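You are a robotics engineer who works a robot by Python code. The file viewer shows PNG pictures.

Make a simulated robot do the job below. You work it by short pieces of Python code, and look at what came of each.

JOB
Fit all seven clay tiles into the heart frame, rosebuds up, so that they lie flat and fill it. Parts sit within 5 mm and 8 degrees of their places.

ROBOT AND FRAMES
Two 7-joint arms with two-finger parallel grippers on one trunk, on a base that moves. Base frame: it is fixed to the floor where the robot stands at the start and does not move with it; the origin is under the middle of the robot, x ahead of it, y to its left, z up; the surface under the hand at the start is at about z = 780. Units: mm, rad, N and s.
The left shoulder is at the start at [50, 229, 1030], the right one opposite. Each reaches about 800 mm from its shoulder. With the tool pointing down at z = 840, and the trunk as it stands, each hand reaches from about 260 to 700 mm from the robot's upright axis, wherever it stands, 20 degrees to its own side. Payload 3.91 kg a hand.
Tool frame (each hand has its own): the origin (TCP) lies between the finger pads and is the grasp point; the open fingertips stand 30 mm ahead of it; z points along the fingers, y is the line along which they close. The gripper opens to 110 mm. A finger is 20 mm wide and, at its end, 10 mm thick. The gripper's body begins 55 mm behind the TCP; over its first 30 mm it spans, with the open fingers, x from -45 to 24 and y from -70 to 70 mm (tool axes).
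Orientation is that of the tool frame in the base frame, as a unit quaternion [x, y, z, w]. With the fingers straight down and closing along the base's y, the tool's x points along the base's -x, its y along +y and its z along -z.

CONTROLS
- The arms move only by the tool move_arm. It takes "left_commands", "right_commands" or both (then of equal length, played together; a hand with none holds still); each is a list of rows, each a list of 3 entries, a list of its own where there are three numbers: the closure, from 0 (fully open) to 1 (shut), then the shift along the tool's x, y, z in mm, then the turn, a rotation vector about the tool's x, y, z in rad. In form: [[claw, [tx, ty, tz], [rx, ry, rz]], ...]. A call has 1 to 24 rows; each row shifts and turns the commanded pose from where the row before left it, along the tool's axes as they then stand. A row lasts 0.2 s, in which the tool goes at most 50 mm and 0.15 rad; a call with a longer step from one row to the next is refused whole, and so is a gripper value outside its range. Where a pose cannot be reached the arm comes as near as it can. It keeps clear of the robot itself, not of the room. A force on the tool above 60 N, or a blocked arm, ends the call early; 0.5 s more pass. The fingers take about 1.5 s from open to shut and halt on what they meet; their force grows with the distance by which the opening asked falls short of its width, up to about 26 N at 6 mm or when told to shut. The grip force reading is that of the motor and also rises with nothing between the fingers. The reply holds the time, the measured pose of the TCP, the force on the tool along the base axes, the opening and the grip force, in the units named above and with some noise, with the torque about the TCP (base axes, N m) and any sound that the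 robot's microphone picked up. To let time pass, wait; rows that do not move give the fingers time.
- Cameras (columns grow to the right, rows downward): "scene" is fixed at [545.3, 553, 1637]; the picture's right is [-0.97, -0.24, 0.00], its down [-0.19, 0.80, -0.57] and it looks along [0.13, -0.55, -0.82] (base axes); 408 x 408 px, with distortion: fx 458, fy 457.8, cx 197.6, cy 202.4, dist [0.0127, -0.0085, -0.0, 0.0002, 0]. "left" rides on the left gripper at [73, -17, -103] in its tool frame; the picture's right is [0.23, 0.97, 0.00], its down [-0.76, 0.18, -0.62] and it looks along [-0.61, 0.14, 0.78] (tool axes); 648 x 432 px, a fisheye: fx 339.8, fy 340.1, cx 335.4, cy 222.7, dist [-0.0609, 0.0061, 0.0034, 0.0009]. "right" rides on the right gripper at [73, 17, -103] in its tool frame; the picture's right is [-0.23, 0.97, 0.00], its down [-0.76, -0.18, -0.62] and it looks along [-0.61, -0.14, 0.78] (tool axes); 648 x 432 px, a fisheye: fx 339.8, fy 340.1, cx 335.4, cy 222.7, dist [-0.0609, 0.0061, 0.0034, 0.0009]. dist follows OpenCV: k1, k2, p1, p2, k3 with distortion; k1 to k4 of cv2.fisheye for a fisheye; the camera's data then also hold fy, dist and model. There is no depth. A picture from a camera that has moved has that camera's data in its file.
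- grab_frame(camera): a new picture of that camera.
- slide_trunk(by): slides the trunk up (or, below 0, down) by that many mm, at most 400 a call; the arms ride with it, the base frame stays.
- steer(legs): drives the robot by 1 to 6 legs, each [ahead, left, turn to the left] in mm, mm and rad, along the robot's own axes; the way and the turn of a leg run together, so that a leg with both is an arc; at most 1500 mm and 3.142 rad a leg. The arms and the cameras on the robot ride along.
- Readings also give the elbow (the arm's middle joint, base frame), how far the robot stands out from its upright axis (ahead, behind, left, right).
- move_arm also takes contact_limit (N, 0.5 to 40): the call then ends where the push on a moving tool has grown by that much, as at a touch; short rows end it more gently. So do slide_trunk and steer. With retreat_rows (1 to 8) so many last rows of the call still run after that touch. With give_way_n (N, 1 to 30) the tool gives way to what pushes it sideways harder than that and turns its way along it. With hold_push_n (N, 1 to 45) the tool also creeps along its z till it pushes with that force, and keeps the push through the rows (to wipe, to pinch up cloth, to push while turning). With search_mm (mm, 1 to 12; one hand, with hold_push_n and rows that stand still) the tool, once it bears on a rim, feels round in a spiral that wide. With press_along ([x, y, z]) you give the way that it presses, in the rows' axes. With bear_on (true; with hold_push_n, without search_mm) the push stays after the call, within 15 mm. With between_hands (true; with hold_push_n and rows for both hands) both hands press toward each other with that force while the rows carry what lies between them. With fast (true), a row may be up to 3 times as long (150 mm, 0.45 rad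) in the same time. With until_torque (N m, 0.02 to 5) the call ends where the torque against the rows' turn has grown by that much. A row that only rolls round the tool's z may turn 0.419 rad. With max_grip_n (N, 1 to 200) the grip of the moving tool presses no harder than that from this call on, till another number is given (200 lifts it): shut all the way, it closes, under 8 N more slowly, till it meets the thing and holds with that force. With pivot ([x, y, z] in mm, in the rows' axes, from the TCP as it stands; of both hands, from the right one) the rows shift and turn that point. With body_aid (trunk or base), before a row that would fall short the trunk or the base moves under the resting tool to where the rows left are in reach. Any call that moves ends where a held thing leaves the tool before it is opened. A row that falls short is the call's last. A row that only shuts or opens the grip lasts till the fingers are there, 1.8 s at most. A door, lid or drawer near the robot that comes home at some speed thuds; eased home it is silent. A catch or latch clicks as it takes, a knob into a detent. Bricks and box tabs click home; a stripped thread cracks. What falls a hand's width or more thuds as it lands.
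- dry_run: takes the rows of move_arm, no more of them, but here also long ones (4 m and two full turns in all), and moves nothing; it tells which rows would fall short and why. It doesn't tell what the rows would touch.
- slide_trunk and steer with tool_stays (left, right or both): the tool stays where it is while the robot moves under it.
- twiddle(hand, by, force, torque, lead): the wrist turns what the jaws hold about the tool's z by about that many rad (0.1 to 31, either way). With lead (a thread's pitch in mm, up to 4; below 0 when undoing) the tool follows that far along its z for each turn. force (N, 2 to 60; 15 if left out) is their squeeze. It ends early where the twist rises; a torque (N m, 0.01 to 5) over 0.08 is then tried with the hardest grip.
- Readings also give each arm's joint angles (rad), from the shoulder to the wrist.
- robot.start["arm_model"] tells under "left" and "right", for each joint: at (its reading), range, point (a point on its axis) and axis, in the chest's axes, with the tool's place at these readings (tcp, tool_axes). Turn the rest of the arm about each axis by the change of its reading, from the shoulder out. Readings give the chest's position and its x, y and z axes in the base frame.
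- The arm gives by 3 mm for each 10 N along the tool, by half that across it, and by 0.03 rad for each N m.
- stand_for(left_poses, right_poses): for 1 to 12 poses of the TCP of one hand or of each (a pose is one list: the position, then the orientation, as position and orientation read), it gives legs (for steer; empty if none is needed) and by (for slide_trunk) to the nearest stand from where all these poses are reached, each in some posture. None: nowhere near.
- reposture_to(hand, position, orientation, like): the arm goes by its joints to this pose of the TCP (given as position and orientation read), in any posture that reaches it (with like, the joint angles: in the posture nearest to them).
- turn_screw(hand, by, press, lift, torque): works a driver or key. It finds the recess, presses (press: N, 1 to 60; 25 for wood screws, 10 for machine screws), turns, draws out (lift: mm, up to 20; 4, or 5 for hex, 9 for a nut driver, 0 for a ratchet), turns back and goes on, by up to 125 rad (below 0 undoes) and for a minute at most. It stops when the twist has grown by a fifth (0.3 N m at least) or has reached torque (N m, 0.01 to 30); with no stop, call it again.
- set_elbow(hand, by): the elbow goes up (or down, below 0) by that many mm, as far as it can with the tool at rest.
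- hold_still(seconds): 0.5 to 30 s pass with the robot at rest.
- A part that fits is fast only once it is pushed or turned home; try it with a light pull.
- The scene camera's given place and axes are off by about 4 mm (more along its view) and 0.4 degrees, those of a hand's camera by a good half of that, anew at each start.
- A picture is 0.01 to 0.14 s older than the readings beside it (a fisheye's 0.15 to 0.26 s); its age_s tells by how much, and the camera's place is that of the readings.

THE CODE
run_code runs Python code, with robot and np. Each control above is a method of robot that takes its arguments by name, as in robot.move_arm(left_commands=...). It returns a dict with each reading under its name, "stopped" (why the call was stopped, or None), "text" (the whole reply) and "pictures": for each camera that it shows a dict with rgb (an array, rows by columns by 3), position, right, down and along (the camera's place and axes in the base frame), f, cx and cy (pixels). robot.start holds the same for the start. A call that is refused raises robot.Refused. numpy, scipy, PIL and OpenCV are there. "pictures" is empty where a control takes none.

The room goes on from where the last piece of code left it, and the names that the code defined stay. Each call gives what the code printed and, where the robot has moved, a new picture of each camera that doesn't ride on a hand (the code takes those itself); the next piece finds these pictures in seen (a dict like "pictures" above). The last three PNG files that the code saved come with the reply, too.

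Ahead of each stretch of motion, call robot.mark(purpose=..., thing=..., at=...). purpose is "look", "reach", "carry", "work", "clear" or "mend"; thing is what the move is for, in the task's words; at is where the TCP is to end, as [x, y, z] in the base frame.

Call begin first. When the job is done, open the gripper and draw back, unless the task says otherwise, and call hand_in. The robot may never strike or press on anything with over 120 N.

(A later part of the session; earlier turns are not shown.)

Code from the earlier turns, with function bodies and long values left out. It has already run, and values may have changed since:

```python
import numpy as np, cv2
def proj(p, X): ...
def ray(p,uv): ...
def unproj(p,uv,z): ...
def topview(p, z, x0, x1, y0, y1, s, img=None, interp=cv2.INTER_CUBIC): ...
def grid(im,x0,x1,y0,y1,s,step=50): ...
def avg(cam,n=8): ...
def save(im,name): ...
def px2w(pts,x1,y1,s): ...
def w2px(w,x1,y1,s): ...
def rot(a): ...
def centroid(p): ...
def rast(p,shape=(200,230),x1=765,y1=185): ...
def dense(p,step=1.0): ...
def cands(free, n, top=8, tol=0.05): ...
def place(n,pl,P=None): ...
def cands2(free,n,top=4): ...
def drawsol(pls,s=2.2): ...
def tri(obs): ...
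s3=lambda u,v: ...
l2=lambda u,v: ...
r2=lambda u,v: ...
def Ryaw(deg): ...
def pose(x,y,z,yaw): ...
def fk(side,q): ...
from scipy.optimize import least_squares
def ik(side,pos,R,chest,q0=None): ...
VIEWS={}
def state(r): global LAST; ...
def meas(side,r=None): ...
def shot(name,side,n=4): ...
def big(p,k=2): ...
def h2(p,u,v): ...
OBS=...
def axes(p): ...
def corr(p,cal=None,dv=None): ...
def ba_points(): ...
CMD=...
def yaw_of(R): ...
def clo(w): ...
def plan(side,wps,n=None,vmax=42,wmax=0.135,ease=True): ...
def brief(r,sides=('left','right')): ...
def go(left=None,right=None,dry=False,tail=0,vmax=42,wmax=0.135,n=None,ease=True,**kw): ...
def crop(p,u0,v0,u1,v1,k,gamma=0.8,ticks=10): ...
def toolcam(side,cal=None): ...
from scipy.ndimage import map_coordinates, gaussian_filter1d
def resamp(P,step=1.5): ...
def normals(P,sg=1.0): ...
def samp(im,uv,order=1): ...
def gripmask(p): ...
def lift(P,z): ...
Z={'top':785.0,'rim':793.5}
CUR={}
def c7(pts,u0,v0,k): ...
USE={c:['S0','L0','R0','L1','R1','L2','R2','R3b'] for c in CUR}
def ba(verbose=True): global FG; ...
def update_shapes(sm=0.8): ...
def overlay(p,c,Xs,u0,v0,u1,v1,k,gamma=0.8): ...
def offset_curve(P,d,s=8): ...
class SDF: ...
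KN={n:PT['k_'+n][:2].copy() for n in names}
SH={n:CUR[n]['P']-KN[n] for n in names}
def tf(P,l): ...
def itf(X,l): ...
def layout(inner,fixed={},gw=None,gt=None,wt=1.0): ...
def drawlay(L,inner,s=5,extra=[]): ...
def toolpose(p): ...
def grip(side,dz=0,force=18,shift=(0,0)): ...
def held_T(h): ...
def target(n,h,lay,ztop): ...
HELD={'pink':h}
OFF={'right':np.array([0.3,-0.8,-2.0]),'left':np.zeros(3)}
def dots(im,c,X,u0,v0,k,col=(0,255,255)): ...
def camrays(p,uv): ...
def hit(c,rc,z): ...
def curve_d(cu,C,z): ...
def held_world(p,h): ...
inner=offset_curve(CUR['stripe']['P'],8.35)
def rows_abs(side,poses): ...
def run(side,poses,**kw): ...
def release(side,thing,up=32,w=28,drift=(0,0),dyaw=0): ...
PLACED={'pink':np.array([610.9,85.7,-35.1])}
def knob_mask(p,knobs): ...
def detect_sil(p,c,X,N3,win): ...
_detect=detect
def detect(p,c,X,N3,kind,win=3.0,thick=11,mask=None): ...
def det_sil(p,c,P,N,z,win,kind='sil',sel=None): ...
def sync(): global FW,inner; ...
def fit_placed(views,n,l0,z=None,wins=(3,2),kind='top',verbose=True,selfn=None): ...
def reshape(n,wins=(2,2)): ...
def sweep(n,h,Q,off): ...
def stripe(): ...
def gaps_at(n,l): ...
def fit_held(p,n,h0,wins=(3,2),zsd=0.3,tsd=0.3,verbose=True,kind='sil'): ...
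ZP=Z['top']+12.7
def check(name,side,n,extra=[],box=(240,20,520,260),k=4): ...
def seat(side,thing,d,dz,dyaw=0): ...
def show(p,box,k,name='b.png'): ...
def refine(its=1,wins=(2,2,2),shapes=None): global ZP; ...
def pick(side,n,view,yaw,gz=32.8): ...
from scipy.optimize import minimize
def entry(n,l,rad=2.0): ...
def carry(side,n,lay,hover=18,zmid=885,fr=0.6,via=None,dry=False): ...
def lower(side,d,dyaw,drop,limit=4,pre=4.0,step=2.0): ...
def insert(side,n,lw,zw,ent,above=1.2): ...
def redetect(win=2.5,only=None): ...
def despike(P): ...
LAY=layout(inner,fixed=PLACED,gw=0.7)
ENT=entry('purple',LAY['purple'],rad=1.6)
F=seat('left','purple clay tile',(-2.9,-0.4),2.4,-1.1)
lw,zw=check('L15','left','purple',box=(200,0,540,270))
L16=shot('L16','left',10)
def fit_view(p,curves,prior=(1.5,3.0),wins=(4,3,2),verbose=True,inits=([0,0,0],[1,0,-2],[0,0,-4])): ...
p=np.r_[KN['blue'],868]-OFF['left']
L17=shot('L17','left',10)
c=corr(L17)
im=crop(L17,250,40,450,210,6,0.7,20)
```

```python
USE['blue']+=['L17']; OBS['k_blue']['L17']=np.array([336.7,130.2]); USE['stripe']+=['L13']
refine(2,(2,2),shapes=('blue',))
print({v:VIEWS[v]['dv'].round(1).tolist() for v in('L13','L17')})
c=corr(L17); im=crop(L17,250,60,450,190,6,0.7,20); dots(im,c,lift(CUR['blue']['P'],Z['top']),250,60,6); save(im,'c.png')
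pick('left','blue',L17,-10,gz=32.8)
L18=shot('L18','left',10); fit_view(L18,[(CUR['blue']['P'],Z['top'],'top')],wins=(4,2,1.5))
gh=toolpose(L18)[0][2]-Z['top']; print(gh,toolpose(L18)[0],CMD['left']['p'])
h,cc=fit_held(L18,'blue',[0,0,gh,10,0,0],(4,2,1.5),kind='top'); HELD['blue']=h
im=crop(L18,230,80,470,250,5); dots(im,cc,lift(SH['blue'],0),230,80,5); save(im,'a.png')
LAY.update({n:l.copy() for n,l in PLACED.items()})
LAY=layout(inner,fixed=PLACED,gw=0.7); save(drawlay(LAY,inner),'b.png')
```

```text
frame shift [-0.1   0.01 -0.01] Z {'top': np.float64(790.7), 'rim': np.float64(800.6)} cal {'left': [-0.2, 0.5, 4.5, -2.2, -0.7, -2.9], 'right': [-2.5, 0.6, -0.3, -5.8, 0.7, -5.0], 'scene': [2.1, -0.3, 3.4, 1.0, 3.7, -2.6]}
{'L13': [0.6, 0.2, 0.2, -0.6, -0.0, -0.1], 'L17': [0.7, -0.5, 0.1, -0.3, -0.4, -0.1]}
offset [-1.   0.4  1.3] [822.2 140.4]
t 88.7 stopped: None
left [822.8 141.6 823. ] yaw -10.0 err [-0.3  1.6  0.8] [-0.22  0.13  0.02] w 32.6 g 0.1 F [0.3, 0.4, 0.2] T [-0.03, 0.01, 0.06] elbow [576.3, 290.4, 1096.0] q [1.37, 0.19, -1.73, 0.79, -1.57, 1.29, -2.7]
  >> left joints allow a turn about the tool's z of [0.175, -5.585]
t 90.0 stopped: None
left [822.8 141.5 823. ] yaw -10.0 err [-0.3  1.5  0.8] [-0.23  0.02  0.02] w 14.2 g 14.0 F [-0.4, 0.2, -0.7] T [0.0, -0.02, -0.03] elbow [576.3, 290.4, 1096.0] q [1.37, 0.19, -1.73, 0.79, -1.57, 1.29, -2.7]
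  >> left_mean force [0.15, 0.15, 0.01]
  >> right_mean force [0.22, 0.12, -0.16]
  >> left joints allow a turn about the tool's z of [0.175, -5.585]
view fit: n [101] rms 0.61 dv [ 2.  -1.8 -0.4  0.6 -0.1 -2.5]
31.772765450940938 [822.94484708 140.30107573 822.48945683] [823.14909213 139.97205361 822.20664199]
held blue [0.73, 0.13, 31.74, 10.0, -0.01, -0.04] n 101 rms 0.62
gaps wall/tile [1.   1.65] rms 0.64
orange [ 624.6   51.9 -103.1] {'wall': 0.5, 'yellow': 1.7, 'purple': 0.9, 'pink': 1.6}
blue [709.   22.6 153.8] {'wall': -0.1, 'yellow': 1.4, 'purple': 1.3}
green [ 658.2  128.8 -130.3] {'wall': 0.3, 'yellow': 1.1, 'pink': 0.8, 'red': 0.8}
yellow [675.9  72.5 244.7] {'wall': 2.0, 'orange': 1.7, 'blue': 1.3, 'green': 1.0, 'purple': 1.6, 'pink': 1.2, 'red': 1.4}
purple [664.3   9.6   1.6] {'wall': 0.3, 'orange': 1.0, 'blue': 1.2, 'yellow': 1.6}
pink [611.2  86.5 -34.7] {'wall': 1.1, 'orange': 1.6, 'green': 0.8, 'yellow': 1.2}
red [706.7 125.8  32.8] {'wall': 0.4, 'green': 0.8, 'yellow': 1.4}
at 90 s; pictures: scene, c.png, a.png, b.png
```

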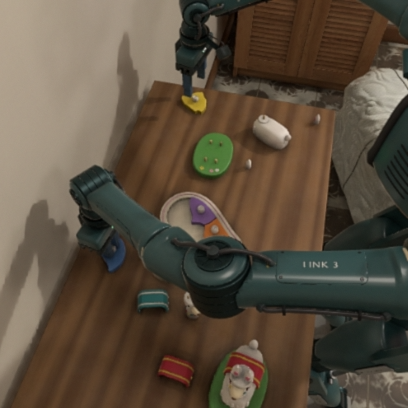

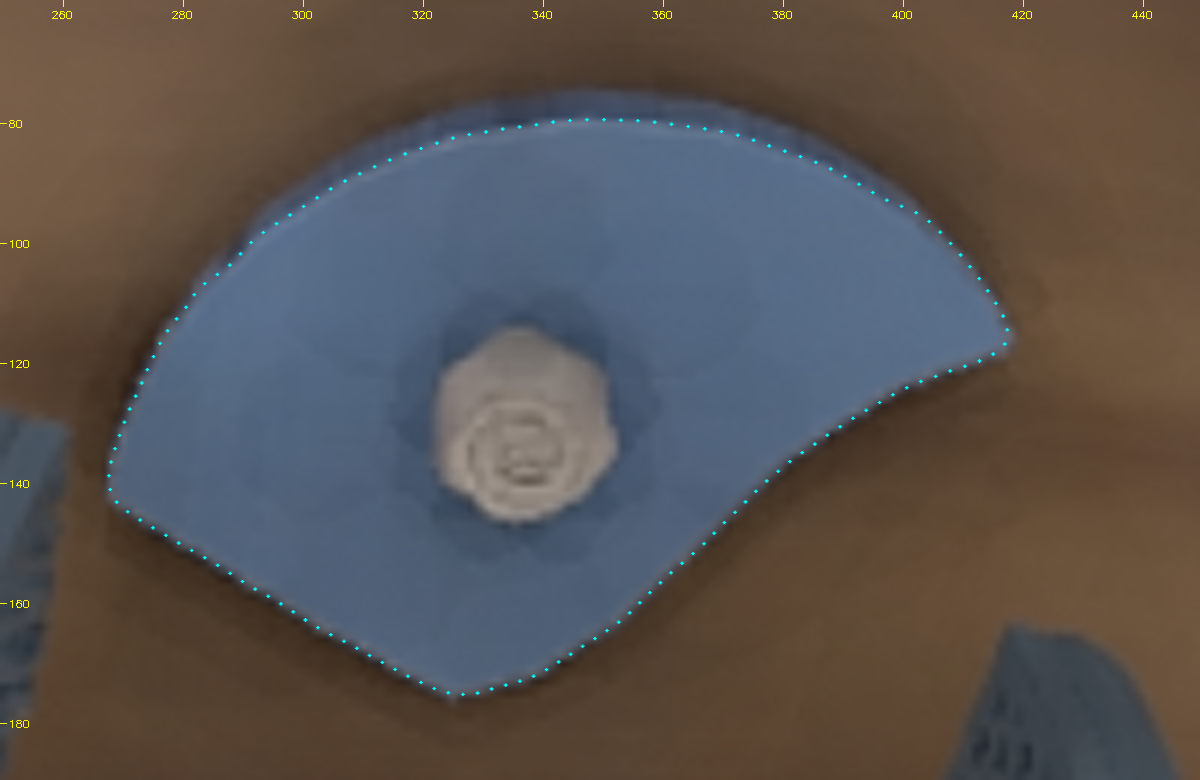

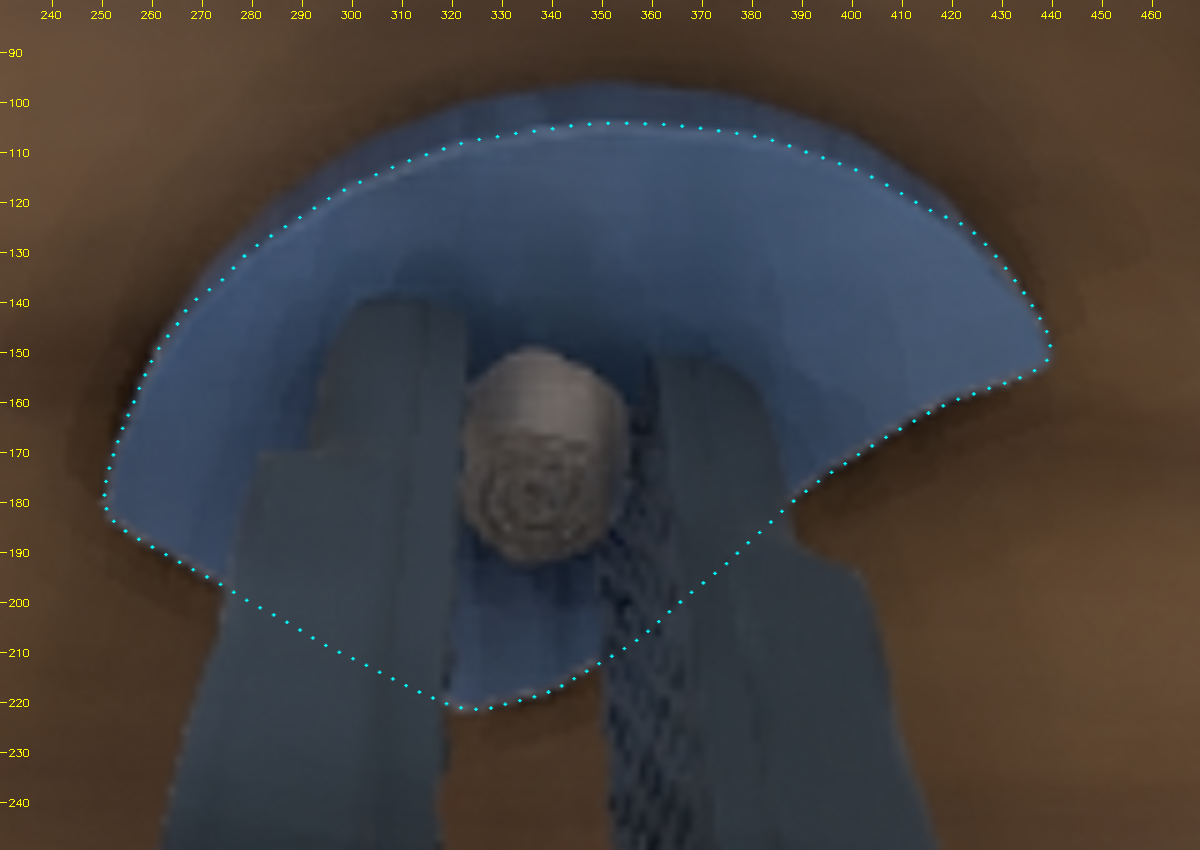

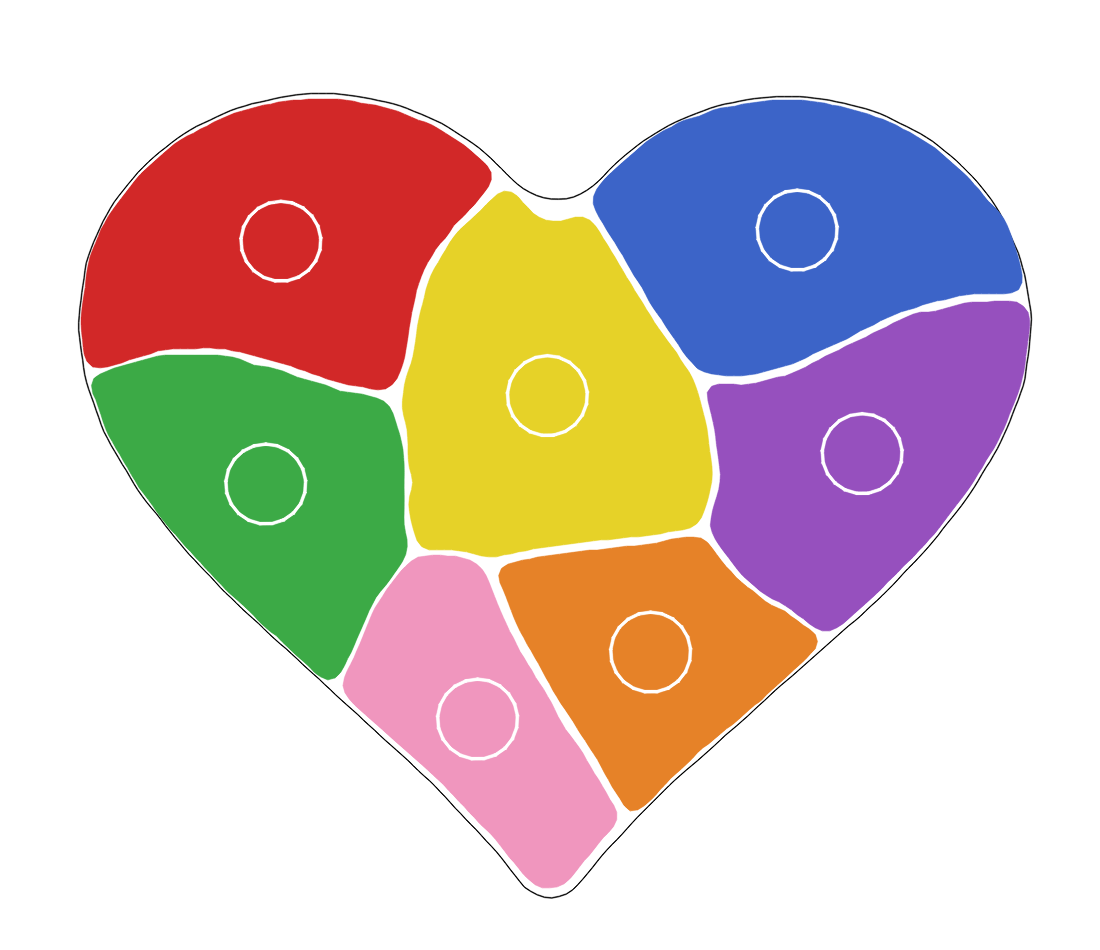

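```python
ENT=entry('blue',LAY['blue'],rad=2.2)
h=HELD['blue']; p,yaw=target('blue',h,ENT,ZP+18); p=p-np.array([-0.5,0.4,0.3]); c=CMD['left']['p']
wp=[(c[0]-4,c[1]-4,c[2]+22,-2,None),(770,88,880,58,None),(722,36,874,118,None),(*p,yaw,None)]
PL=go(left=wp,dry=True,tail=2,wmax=0.148); cl=sweep('blue',h,PL['left'][2],OFF['left']); print(p,yaw,cl,len(PL['left'][0]))
print(PL['left'][2][:,:4].round(1))
```

```text
entry blue [-0.81  0.71  0.41] {'wall': 0.7, 'purple': 0.8}
23 rows: every row is in reach
[708.13299971  23.40831753 852.85931474] 144.20999845571572 13.536670603562207 21
[[821.8 138.7 831.2  -7.2]
 [818.7 135.5 845.2  -1.2]
 [813.4 130.3 853.9   6.9]
 [807.3 124.5 861.4  14.9]
 [800.7 118.1 867.6  22.9]
 [793.6 111.3 872.6  31. ]
 [786.4 104.4 876.3  39. ]
 [779.3  97.4 878.8  47. ]
 [772.4  90.5 879.9  55.1]
 [765.8  83.6 880.   63.1]
 [759.   76.3 879.7  71.1]
 [752.1  68.7 879.2  79.2]
 [745.3  61.  878.6  87.2]
 [738.6  53.6 877.7  95.2]
 [732.3  46.6 876.6 103.2]
 [726.4  40.4 875.3 111.3]
 [721.2  35.2 873.7 119.3]
 [716.5  30.8 869.3 127.3]
 [712.3  27.  862.  135.4]
 [709.4  24.5 855.8 141.4]
 [708.1  23.4 852.9 144.2]]
at 90 s; pictures: scene
```

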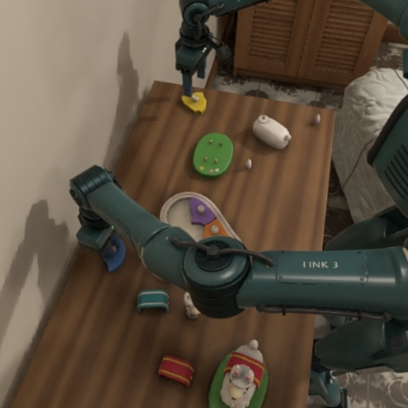

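```python
robot.mark(purpose='carry',thing='blue clay tile',at=p.round(1).tolist())
go(left=wp,tail=2,wmax=0.148)
lw,zw=check('L19','left','blue',box=(160,20,500,270))
```

```text
t 94.7 stopped: None
left [707.8  23.8 854.6] yaw 143.9 err [-0.3  0.4  1.7] [ 0.    0.   -0.32] w 14.2 g 14.4 F [-0.2, 0.3, 0.3] T [-0.01, 0.02, 0.03] elbow [581.3, 289.9, 1116.5] q [1.42, 0.17, -1.76, 1.34, -1.66, 1.33, 0.56]
  >> left_mean force [0.11, 0.43, -0.36]
  >> right_mean force [0.3, 0.24, 0.06]
  >> left joints allow a turn about the tool's z of [3.491, -2.443]
view fit: n [217] rms 0.16 dv [ 1.6  0.  -0.6 -2.   1.1 -5.4]
held blue [0.71, 0.19, 32.06, 10.24, 0.03, 0.23] n 102 rms 0.95
tool [707.6  24.6 853.1] cmd [708.1  23.4 852.9] tile [708.12  24.   153.65] above seat 17.9 aim [709.   22.6 153.8] {'wall': 0.2, 'purple': 0.7}
at 95 s; pictures: scene, a.png
```

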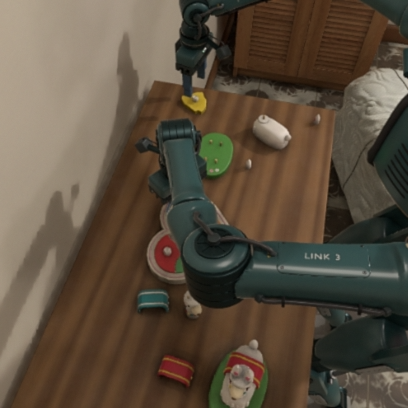

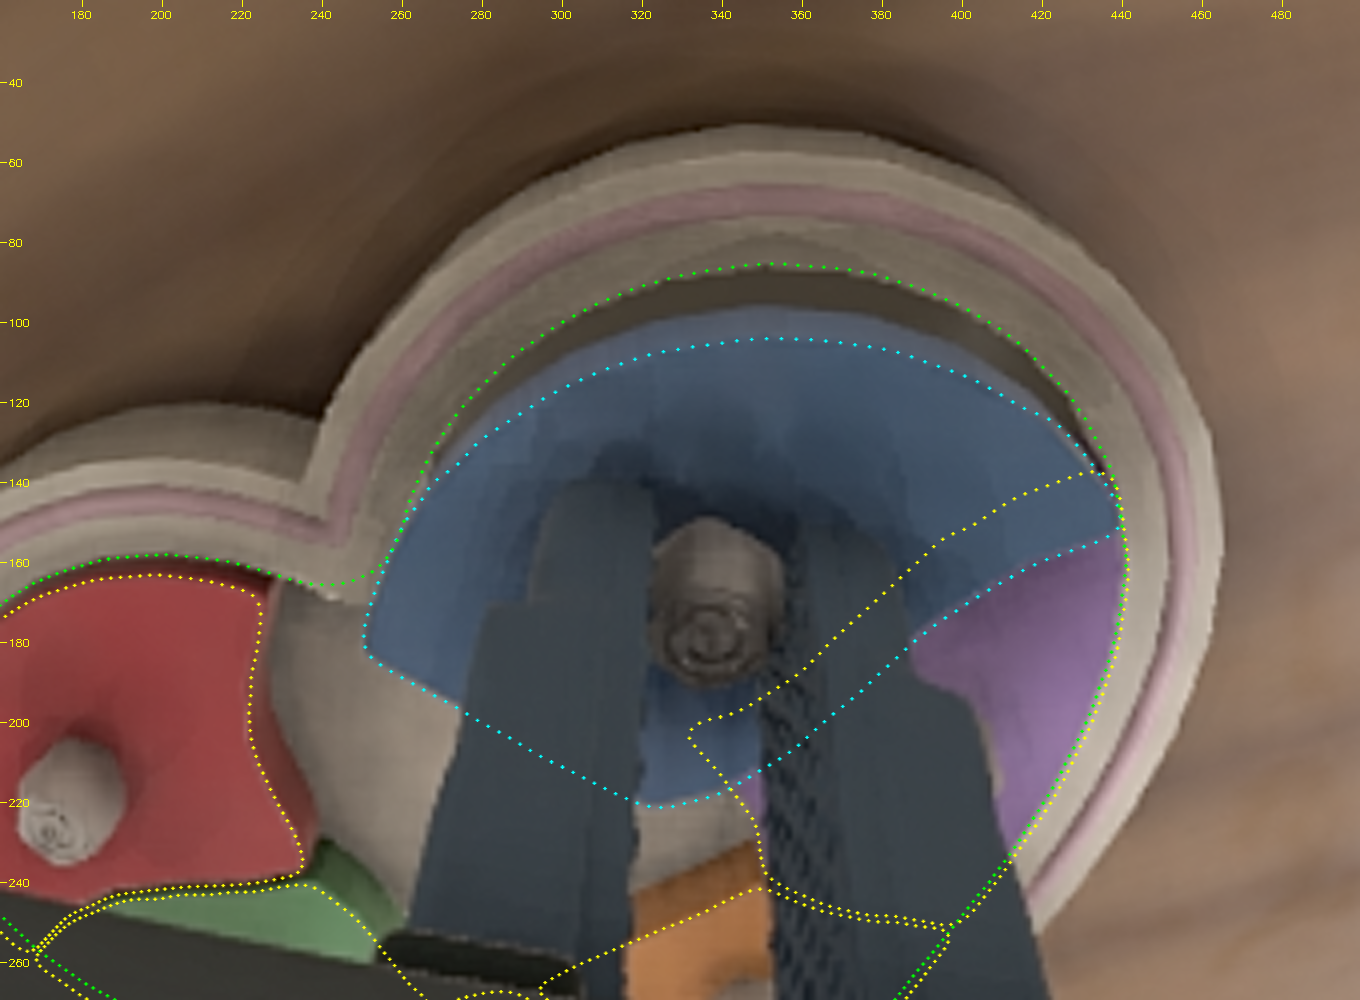

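```python
L19=VIEWS['L19']
USE['stripe']+=['L19']; refine(1,(2,),shapes=())
ZR=Z['rim']-0.6
ims=[]
for v in ['R12','R13','R20','L7','L10','L19']:
    p=VIEWS[v]; fit_view(p,stripe(),verbose=False)
    b=(700,740,48,92); s=12
    im=np.ascontiguousarray(np.clip((topview(corr(p),ZR,*b,s)/255).clip(0,1)**0.8*330,0,255).astype(np.uint8))
    for q in w2px(inner,b[1],b[3],s): cv2.circle(im,(int(q[0]),int(q[1])),1,(0,255,0),-1)
    ims.append(grid(im,*b,s,10))
save(np.vstack([np.hstack(ims[:3]),np.hstack(ims[3:])]),'a.png')
Ni=normals(inner); c=corr(L19); idx,uv,mpp=_detect(L19,c,lift(inner,ZR),-lift(Ni,0),'dark',2.5)
d=((unproj(c,uv,ZR)[:,:2]-inner[idx])*Ni[idx]).sum(1)
print([(inner[i].round().astype(int).tolist(),round(float(e),2)) for i,e in zip(idx,d) if inner[i][0]>700][::4])
```

```text
frame shift [-0.27  0.03  0.02] Z {'top': np.float64(791.1), 'rim': np.float64(801.1)} cal {'left': [-0.2, 0.5, 4.2, -2.5, -0.8, -2.4], 'right': [-2.5, 0.7, -0.7, -6.0, 0.7, -4.9], 'scene': [2.4, -0.4, 3.3, 1.1, 3.7, -2.4]}
[([701, -23], -0.77), ([707, -20], -0.43), ([712, -18], -0.4), ([717, -14], -0.64), ([722, -10], -0.6), ([726, -6], -0.75), ([729, -1], -0.47), ([732, 5], -0.71), ([733, 10], -0.68), ([735, 16], -0.59), ([735, 22], -0.66), ([735, 28], -0.26), ([734, 34], -0.39), ([733, 40], -0.48), ([731, 46], -0.46), ([728, 51], -0.66), ([725, 56], -0.89), ([721, 60], -0.98), ([717, 65], -0.26), ([715, 70], -1.02), ([719, 80], -0.09), ([723, 84], -0.02), ([727, 89], -0.19), ([730, 94], 0.31), ([732, 99], 0.07), ([734, 105], 0.03), ([735, 111], 0.05), ([736, 117], 0.03), ([736, 123], -0.33), ([735, 129], 0.04), ([733, 135], 0.34), ([731, 140], 0.08), ([728, 145], 0.53), ([724, 150], 0.39), ([720, 154], 0.95), ([715, 158], 0.92), ([710, 161], 1.52), ([705, 164], 1.61)]
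at 95 s; pictures: a.png
```

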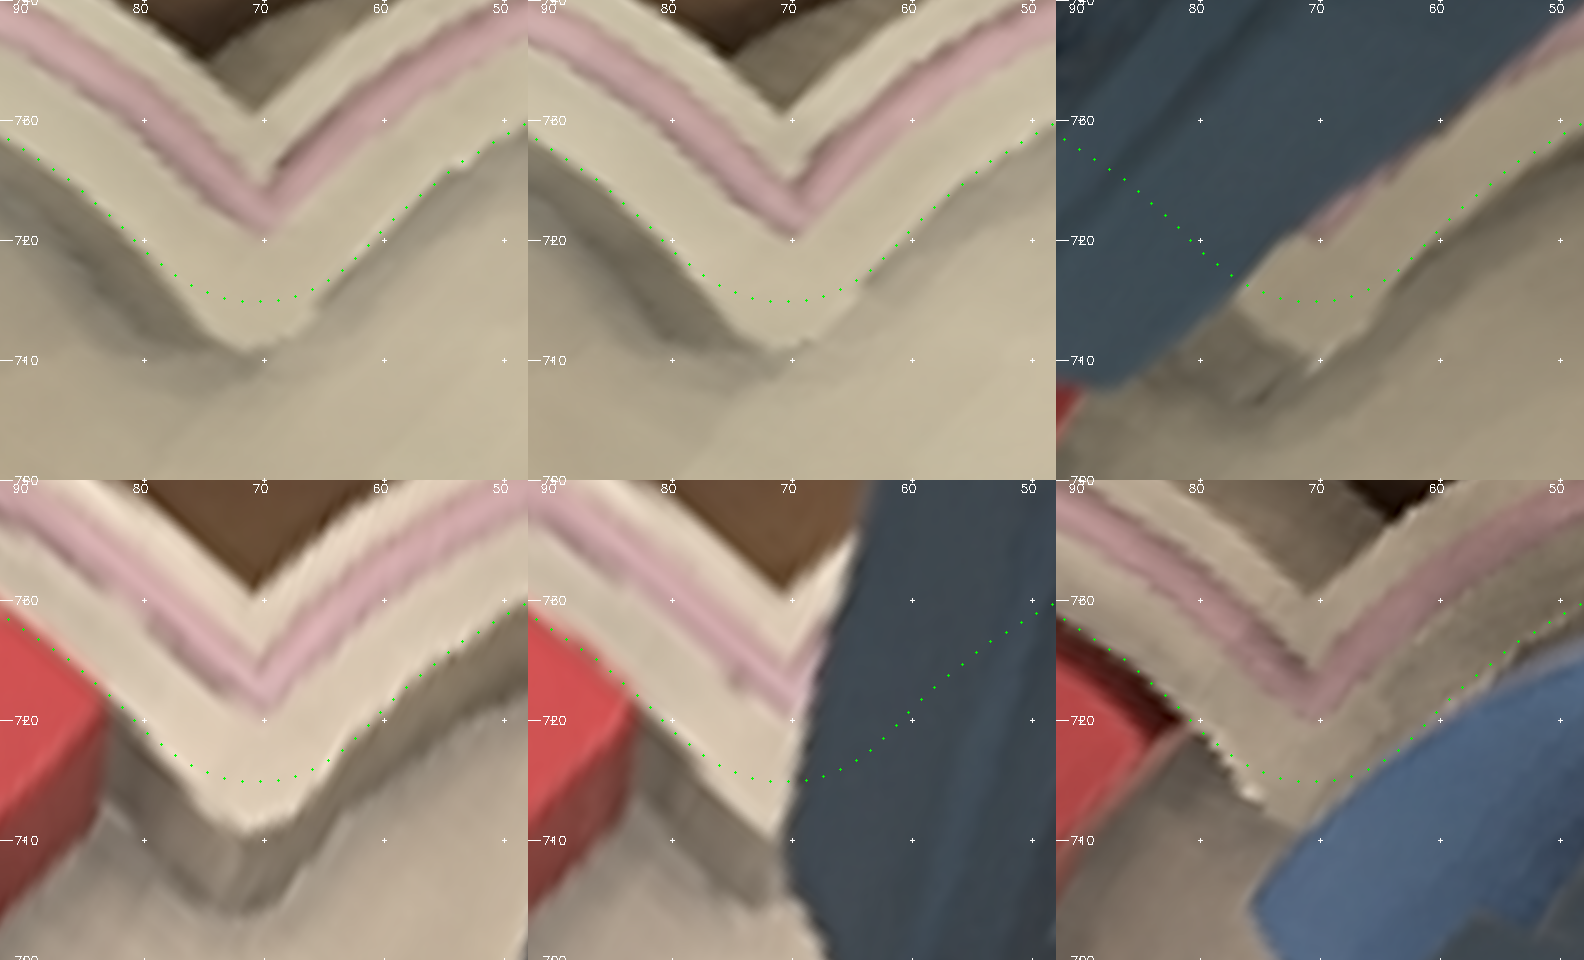

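```python
def make_inner():
    P=offset_curve(CUR['stripe']['P'],8.35)
    m=(P[:,0]>705)&(P[:,1]>60.5)&(P[:,1]<80.5); i=np.where(m)[0]
    P=np.roll(P,-(i[0]-5),0) if i[-1]-i[0]<40 else np.roll(P,len(P)//2,0)
    m=(P[:,0]>705)&(P[:,1]>60.5)&(P[:,1]<80.5); i=np.where(m)[0]
    V=np.array([(718.2,62.2),(715,65.2),(711.8,68.2),(710.7,70.6),(711.2,72.4),(713,74.4),(718,78.8)])
    if P[i[0],1]>P[i[-1],1]: V=V[::-1]
    return resamp(np.vstack([P[:i[0]],V,P[i[-1]+1:]]),1.0)
inner=make_inner(); FW=SDF(inner)
# smooth the small bump on the blue outline
Pb=SH['blue']; Ps=gaussian_filter1d(Pb,2.5,axis=0,mode='wrap'); Nb=normals(Pb); dev=((Pb-Ps)*Nb).sum(1)
Xb=tf(Pb,LAY['blue']); arc=(-FW(Xb)<2)&(Xb[:,1]<55)&(Xb[:,0]>703)
SH['blue']=Pb-Nb*((dev-np.median(dev[arc]))*arc)[:,None]
def entry(n,l,rad=2.0,wb=0.3):
    Fs={m:SDF(SH[m],4) for m in PLACED if m!=n}
    def allg(q):
        X=tf(SH[n],q); return np.concatenate([-FW(X)-wb]+[Fs[m](itf(X,PLACED[m])) for m in Fs])
    f=lambda d:0.15*np.log(np.exp(-allg(l+d)/0.15).sum())+0.5*(d[0]**2+d[1]**2+(d[2]*.6)**2)/rad**2
    s=minimize(f,np.zeros(3),method='Nelder-Mead',options=dict(initial_simplex=np.r_[np.zeros((1,3)),np.eye(3)*.7]))
    print('entry',n,(l+s.x).round(2),gaps_at(n,l+s.x)); return l+s.x
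for rad in (2,4,8): ENT=entry('blue',LAY['blue'],rad)
fit_view(L18,[(CUR['blue']['P'],Z['top'],'top')],wins=(4,2,1.5)); gh=toolpose(L18)[0][2]-Z['top']
h,cc=fit_held(L18,'blue',[0.7,0.1,gh,10,0,0],(2,1.5),kind='top'); HELD['blue']=h
fit_view(L19,stripe()); lw,zw=held_world(L19,h); print(lw,zw-ZP,gaps_at('blue',lw))
L=dict(PLACED); L['blue']=ENT; save(drawlay(L,inner,s=6,extra=[tf(SH['blue'],lw)]),'a.png')
```

```text
entry blue [707.77  23.12 154.17] {'wall': 0.8, 'purple': 0.6}
entry blue [707.69  23.29 154.53] {'wall': 0.8, 'purple': 0.6}
entry blue [707.68  23.34 154.63] {'wall': 0.8, 'purple': 0.5}
view fit: n [101] rms 0.67 dv [ 2.2 -1.8 -0.3  0.3 -0.  -2.1]
held blue [0.91, 0.1, 31.46, 9.97, -0.01, -0.04] n 101 rms 0.73
view fit: n [216] rms 0.11 dv [ 1.1  0.1 -0.5 -1.   0.6 -3.1]
[707.8686591   24.02085676 153.74232691] 17.890250443072773 {'wall': -0.1, 'purple': 0.8}
at 95 s; pictures: a.png
```

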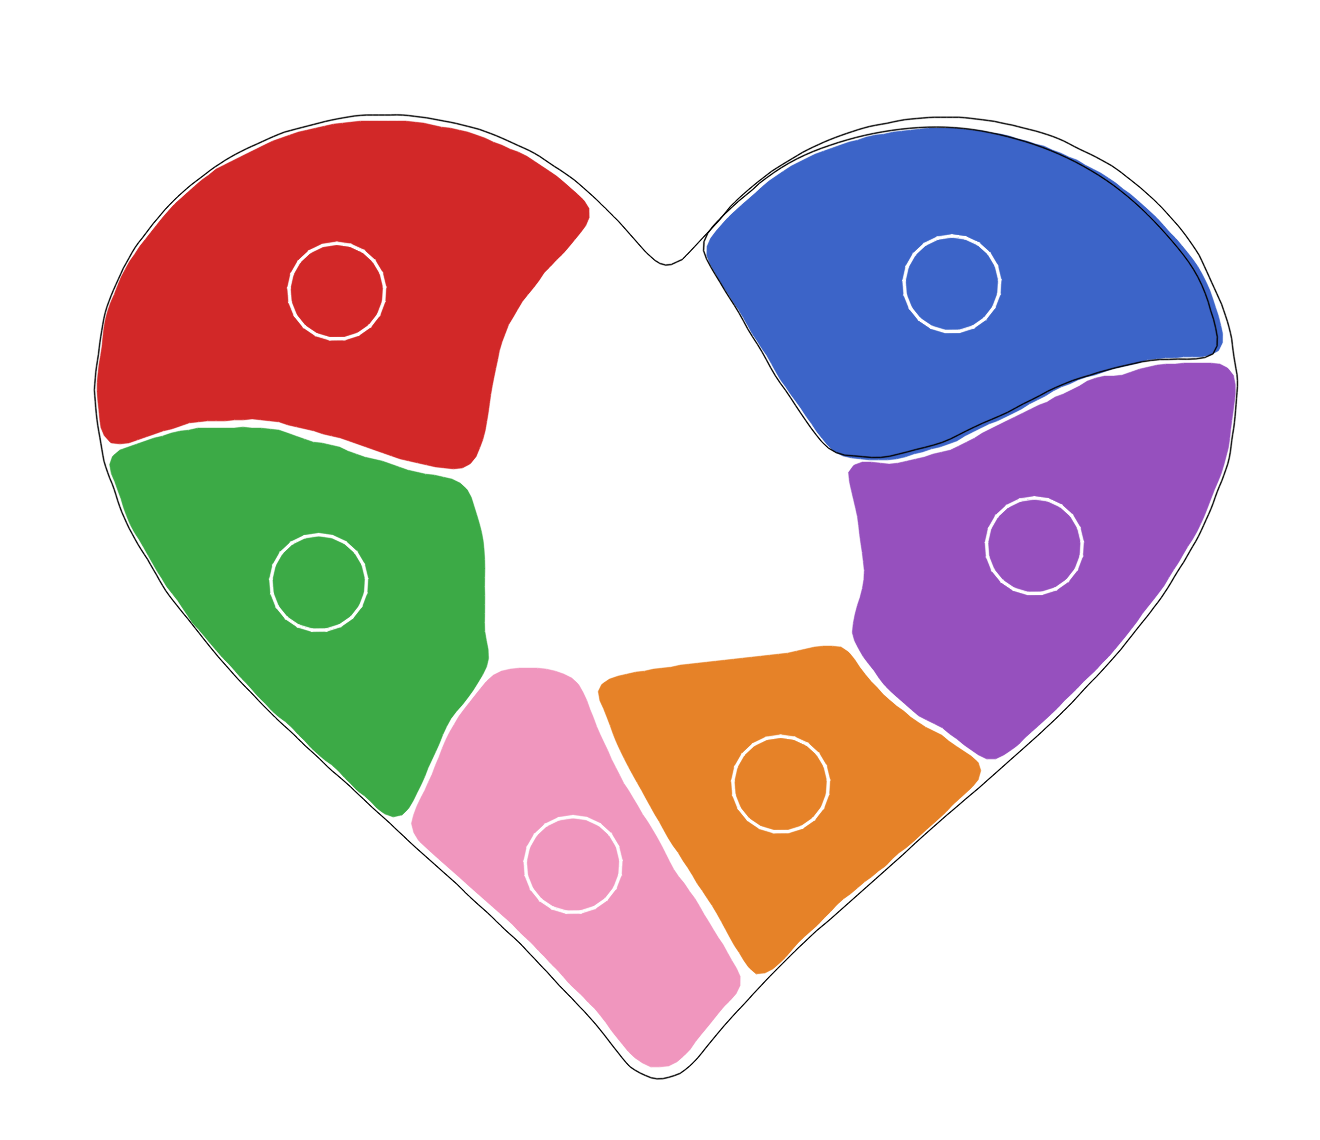

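```python
ENT=np.array([707.75,23.15,154.3])
x,y,z=CMD['left']['p']; w=CMD['left']['yaw']; d=np.array([-0.5,-0.55,0.55])
robot.mark(purpose='carry',thing='blue clay tile',at=[round(x+d[0],1),round(y+d[1],1),round(z-16.6,1)])
r=run('left',[(x+d[0]*.7,y+d[1]*.7,z-2,w+d[2]*.7),(x+d[0],y+d[1],z-4.3,w+d[2])]+[(x+d[0],y+d[1],z-4.3,w+d[2])]*2)
lw,zw=check('L20','left','blue',box=(160,20,500,270))
```

```text
t 95.6 stopped: None
left [707.8  22.6 849.5] yaw 144.6 err [ 0.2 -0.3  0.9] [-0.07  0.14 -0.14] w 14.2 g 14.5 F [0.0, 0.0, -0.4] T [-0.01, 0.02, 0.0] elbow [580.9, 287.6, 1113.3] q [1.42, 0.16, -1.76, 1.32, -1.67, 1.33, 0.57]
  >> left_mean force [0.32, -0.11, -0.41]
  >> right_mean force [0.43, -0.02, -0.12]
  >> left joints allow a turn about the tool's z of [3.491, -2.443]
view fit: n [212] rms 0.15 dv [ 1.1  0.6 -0.4 -1.8  0.8 -3.8]
held blue [0.94, 0.07, 31.78, 9.8, 0.04, 0.11] n 101 rms 1.14
tool [707.3  23.5 849.1] cmd [707.6  22.9 848.6] tile [707.94  22.85 154.29] above seat 13.8 aim [708.7  22.6 153.8] {'wall': 0.4, 'purple': 0.7}
at 96 s; pictures: scene, a.png
```

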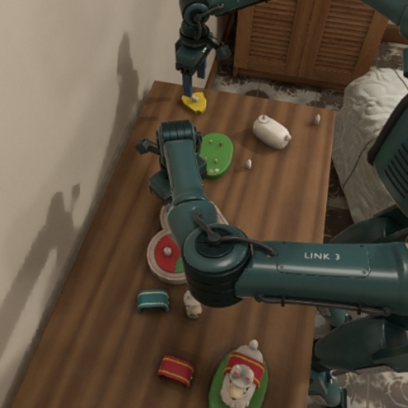

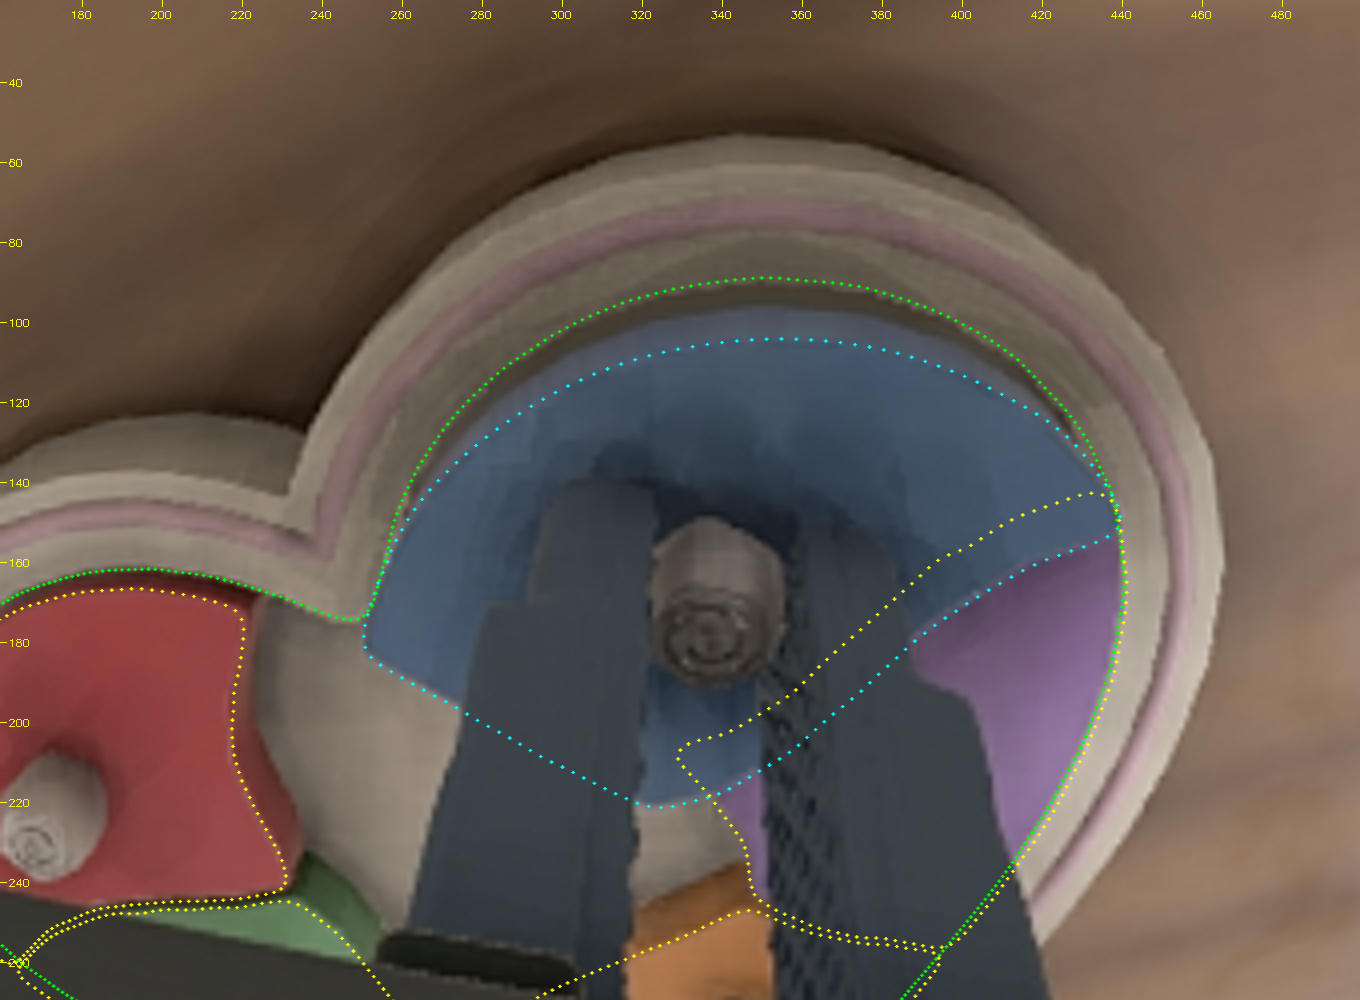

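```python
X=tf(SH['blue'],lw); g=-FW(X); print([(X[i].round().tolist(),round(g[i],1)) for i in np.where(g<2.5)[0][::4]])
r=lower('left',(-0.25,0.3),0,zw-ZP-1.3,limit=3.5,pre=1.6,step=1.6)
lw,zw=check('L21','left','blue',box=(160,20,500,270))
```

```text
[([714.0, 64.0], np.float64(1.6)), ([701.0, -22.0], np.float64(0.8)), ([707.0, -20.0], np.float64(0.5)), ([712.0, -17.0], np.float64(0.8)), ([716.0, -13.0], np.float64(1.3)), ([721.0, -9.0], np.float64(1.5)), ([724.0, -5.0], np.float64(1.6)), ([728.0, 1.0], np.float64(1.6)), ([730.0, 6.0], np.float64(1.7)), ([732.0, 12.0], np.float64(1.7)), ([733.0, 18.0], np.float64(1.6)), ([734.0, 24.0], np.float64(1.6)), ([734.0, 30.0], np.float64(1.6)), ([733.0, 35.0], np.float64(1.5)), ([731.0, 41.0], np.float64(1.4)), ([729.0, 47.0], np.float64(1.2)), ([726.0, 52.0], np.float64(1.1)), ([722.0, 57.0], np.float64(1.3)), ([718.0, 61.0], np.float64(0.9))]
t 98.2 stopped: None
left [707.   25.5 836.2] yaw 144.6 err [-0.4  2.3  0.1] [-0.07  0.14 -0.14] w 14.2 g 14.4 F [0.4, -0.4, -0.4] T [-0.01, 0.0, 0.0] elbow [578.9, 284.1, 1107.5] q [1.4, 0.16, -1.77, 1.31, -1.68, 1.31, 0.56]
  >> left_mean force [-0.2, 0.03, -0.75]
  >> right_mean force [0.19, -0.35, 0.1]
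  >> left joints allow a turn about the tool's z of [3.491, -2.443]
view fit: n [204] rms 0.18 dv [ 0.2 -0.7 -0.7  0.4  0.2 -3. ]
held blue [0.75, 0.12, 31.55, 10.34, -0.01, 0.06] n 100 rms 1.11
tool [706.5  24.7 835.9] cmd [707.4  23.2 836.1] tile [707.14  24.16 154.29] above seat 0.6 aim [708.7  22.6 153.8] {'wall': 0.5, 'purple': -0.1}
at 98 s; pictures: scene, a.png
```

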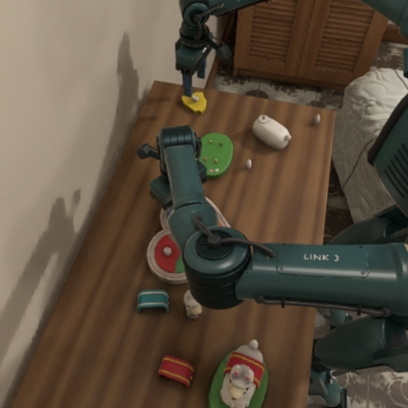

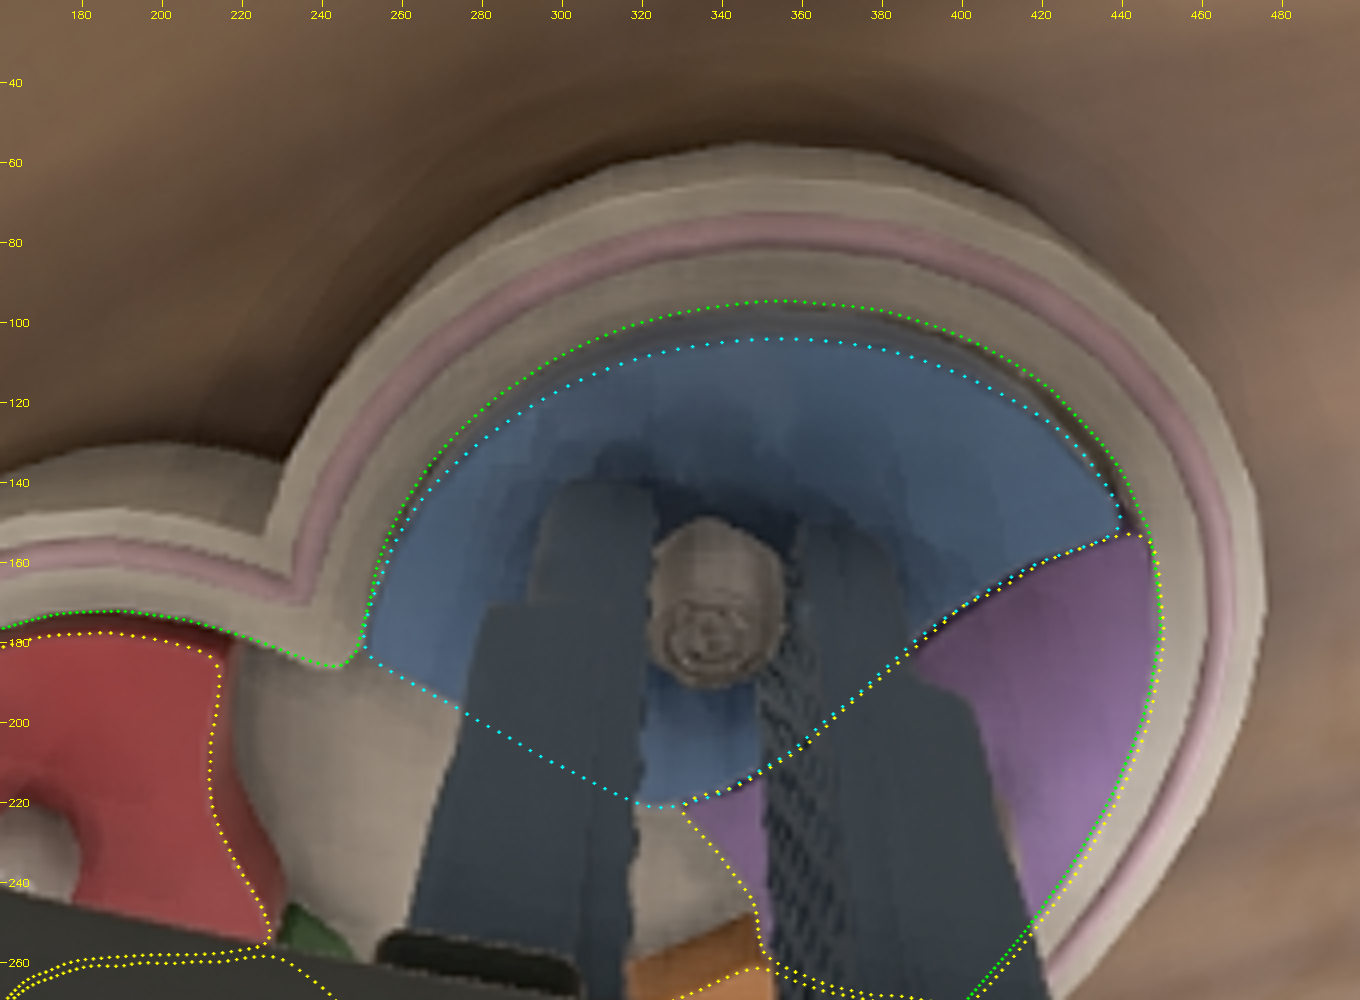

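```python
print(gaps_at('blue',np.array([708.7,22.8,153.8])))
F=seat('left','blue clay tile',(1.6,-1.3),2.2,-0.4)
lw,zw=check('L22','left','blue',box=(160,20,500,270))
assert F[2]>0.5 and abs(zw-ZP)<1.5
PLACED['blue']=lw.copy()
release('left','blue clay tile',up=42)
L23=shot('L23','left',10); fit_view(L23,stripe()); show(L23,(140,30,480,280),4)
```

```text
{'wall': 0.2, 'purple': 1.3}
t 99.3 stopped: None
left [709.7  22.6 834.7] yaw 144.6 err [0.7 0.7 0.8] [0.   0.   0.26] w 14.2 g 14.6 F [-1.0, 0.0, -0.1] T [0.03, -0.01, 0.02] elbow [578.1, 279.8, 1106.0] q [1.39, 0.15, -1.77, 1.3, -1.68, 1.31, 0.56]
  >> left_mean force [-0.53, 0.31, -0.22]
  >> right_mean force [0.19, 0.22, 0.08]
  >> left joints allow a turn about the tool's z of [3.491, -2.443]
view fit: n [200] rms 0.17 dv [ 0.1  0.9 -0.8  1.4  1.5 -1.2]
held blue [0.85, 0.28, 31.58, 10.17, 0.02, 0.14] n 99 rms 1.02
tool [708.1  22.9 834.6] cmd [709.   21.9 833.9] tile [708.74  22.35 154.44] above seat -0.7 aim [708.7  22.6 153.8] {'wall': -0.4, 'purple': 1.4}
Traceback (most recent call last):
  File "code76", line 5, in <module>
    assert F[2]>0.5 and abs(zw-ZP)<1.5
           ^^^^^^^^^^^^^^^^^^^^^^^^^^^
AssertionError
at 99 s; pictures: scene, a.png
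```

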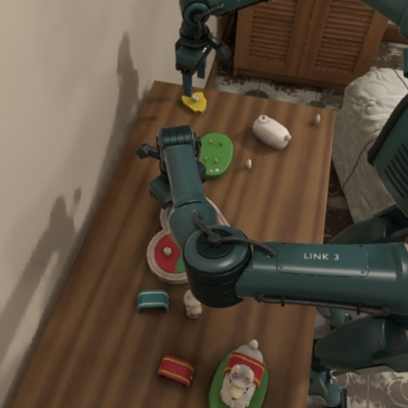

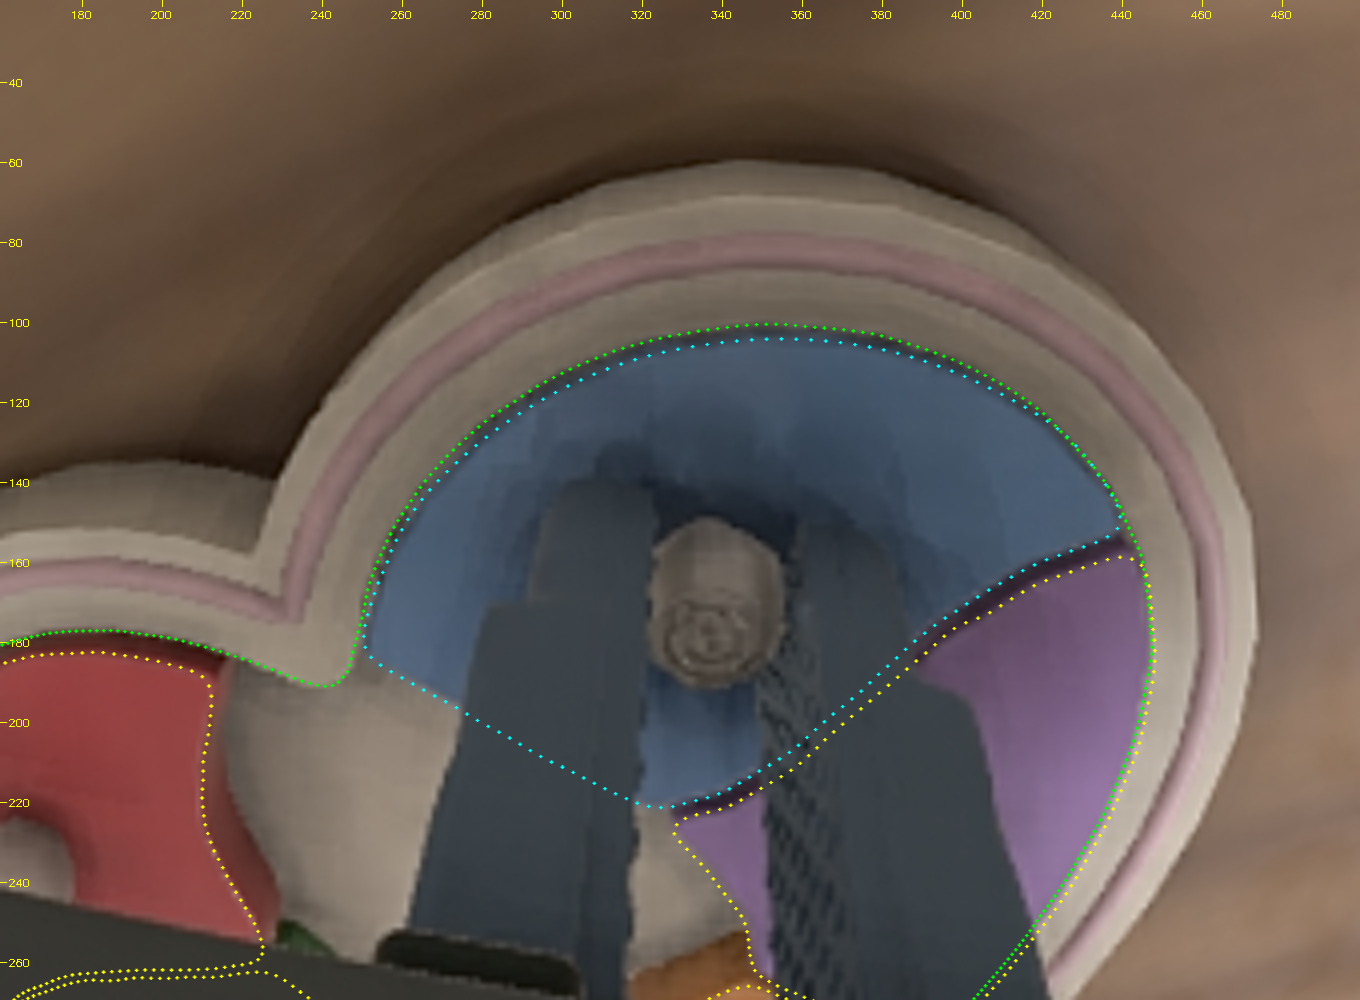

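```python
F=seat('left','blue clay tile',(0,0),1.0)
assert F[2]>0.5
PLACED['blue']=lw.copy()
release('left','blue clay tile',up=42)
L23=shot('L23','left',10); fit_view(L23,stripe()); show(L23,(140,30,480,280),4)
```

```text
t 100.4 stopped: None
left [709.6  22.5 834.6] yaw 144.6 err [0.6 0.6 1.7] [0.   0.   0.26] w 14.2 g 14.5 F [-0.4, 0.3, 4.0] T [0.04, -0.02, -0.03] elbow [578.1, 279.8, 1106.0] q [1.39, 0.15, -1.77, 1.3, -1.69, 1.31, 0.56]
  >> left_mean force [-0.65, 0.18, 3.58]
  >> right_mean force [-0.24, -0.31, -0.12]
  >> left joints allow a turn about the tool's z of [3.491, -2.443]
t 102.4 stopped: None
left [710.3  22.2 876. ] yaw 144.6 err [1.3 0.3 1.1] [-0.11  0.04  0.26] w 48.4 g 0.0 F [-0.7, 0.0, -0.4] T [-0.02, 0.03, 0.01] elbow [583.9, 287.5, 1126.6] q [1.46, 0.17, -1.73, 1.35, -1.64, 1.37, 0.57]
  >> left joints allow a turn about the tool's z of [3.491, -2.443]
view fit: n [221] rms 0.24 dv [ 0.6  1.  -4.8 -3.6  0.6 -0.1]
at 102 s; pictures: scene, b.png
```

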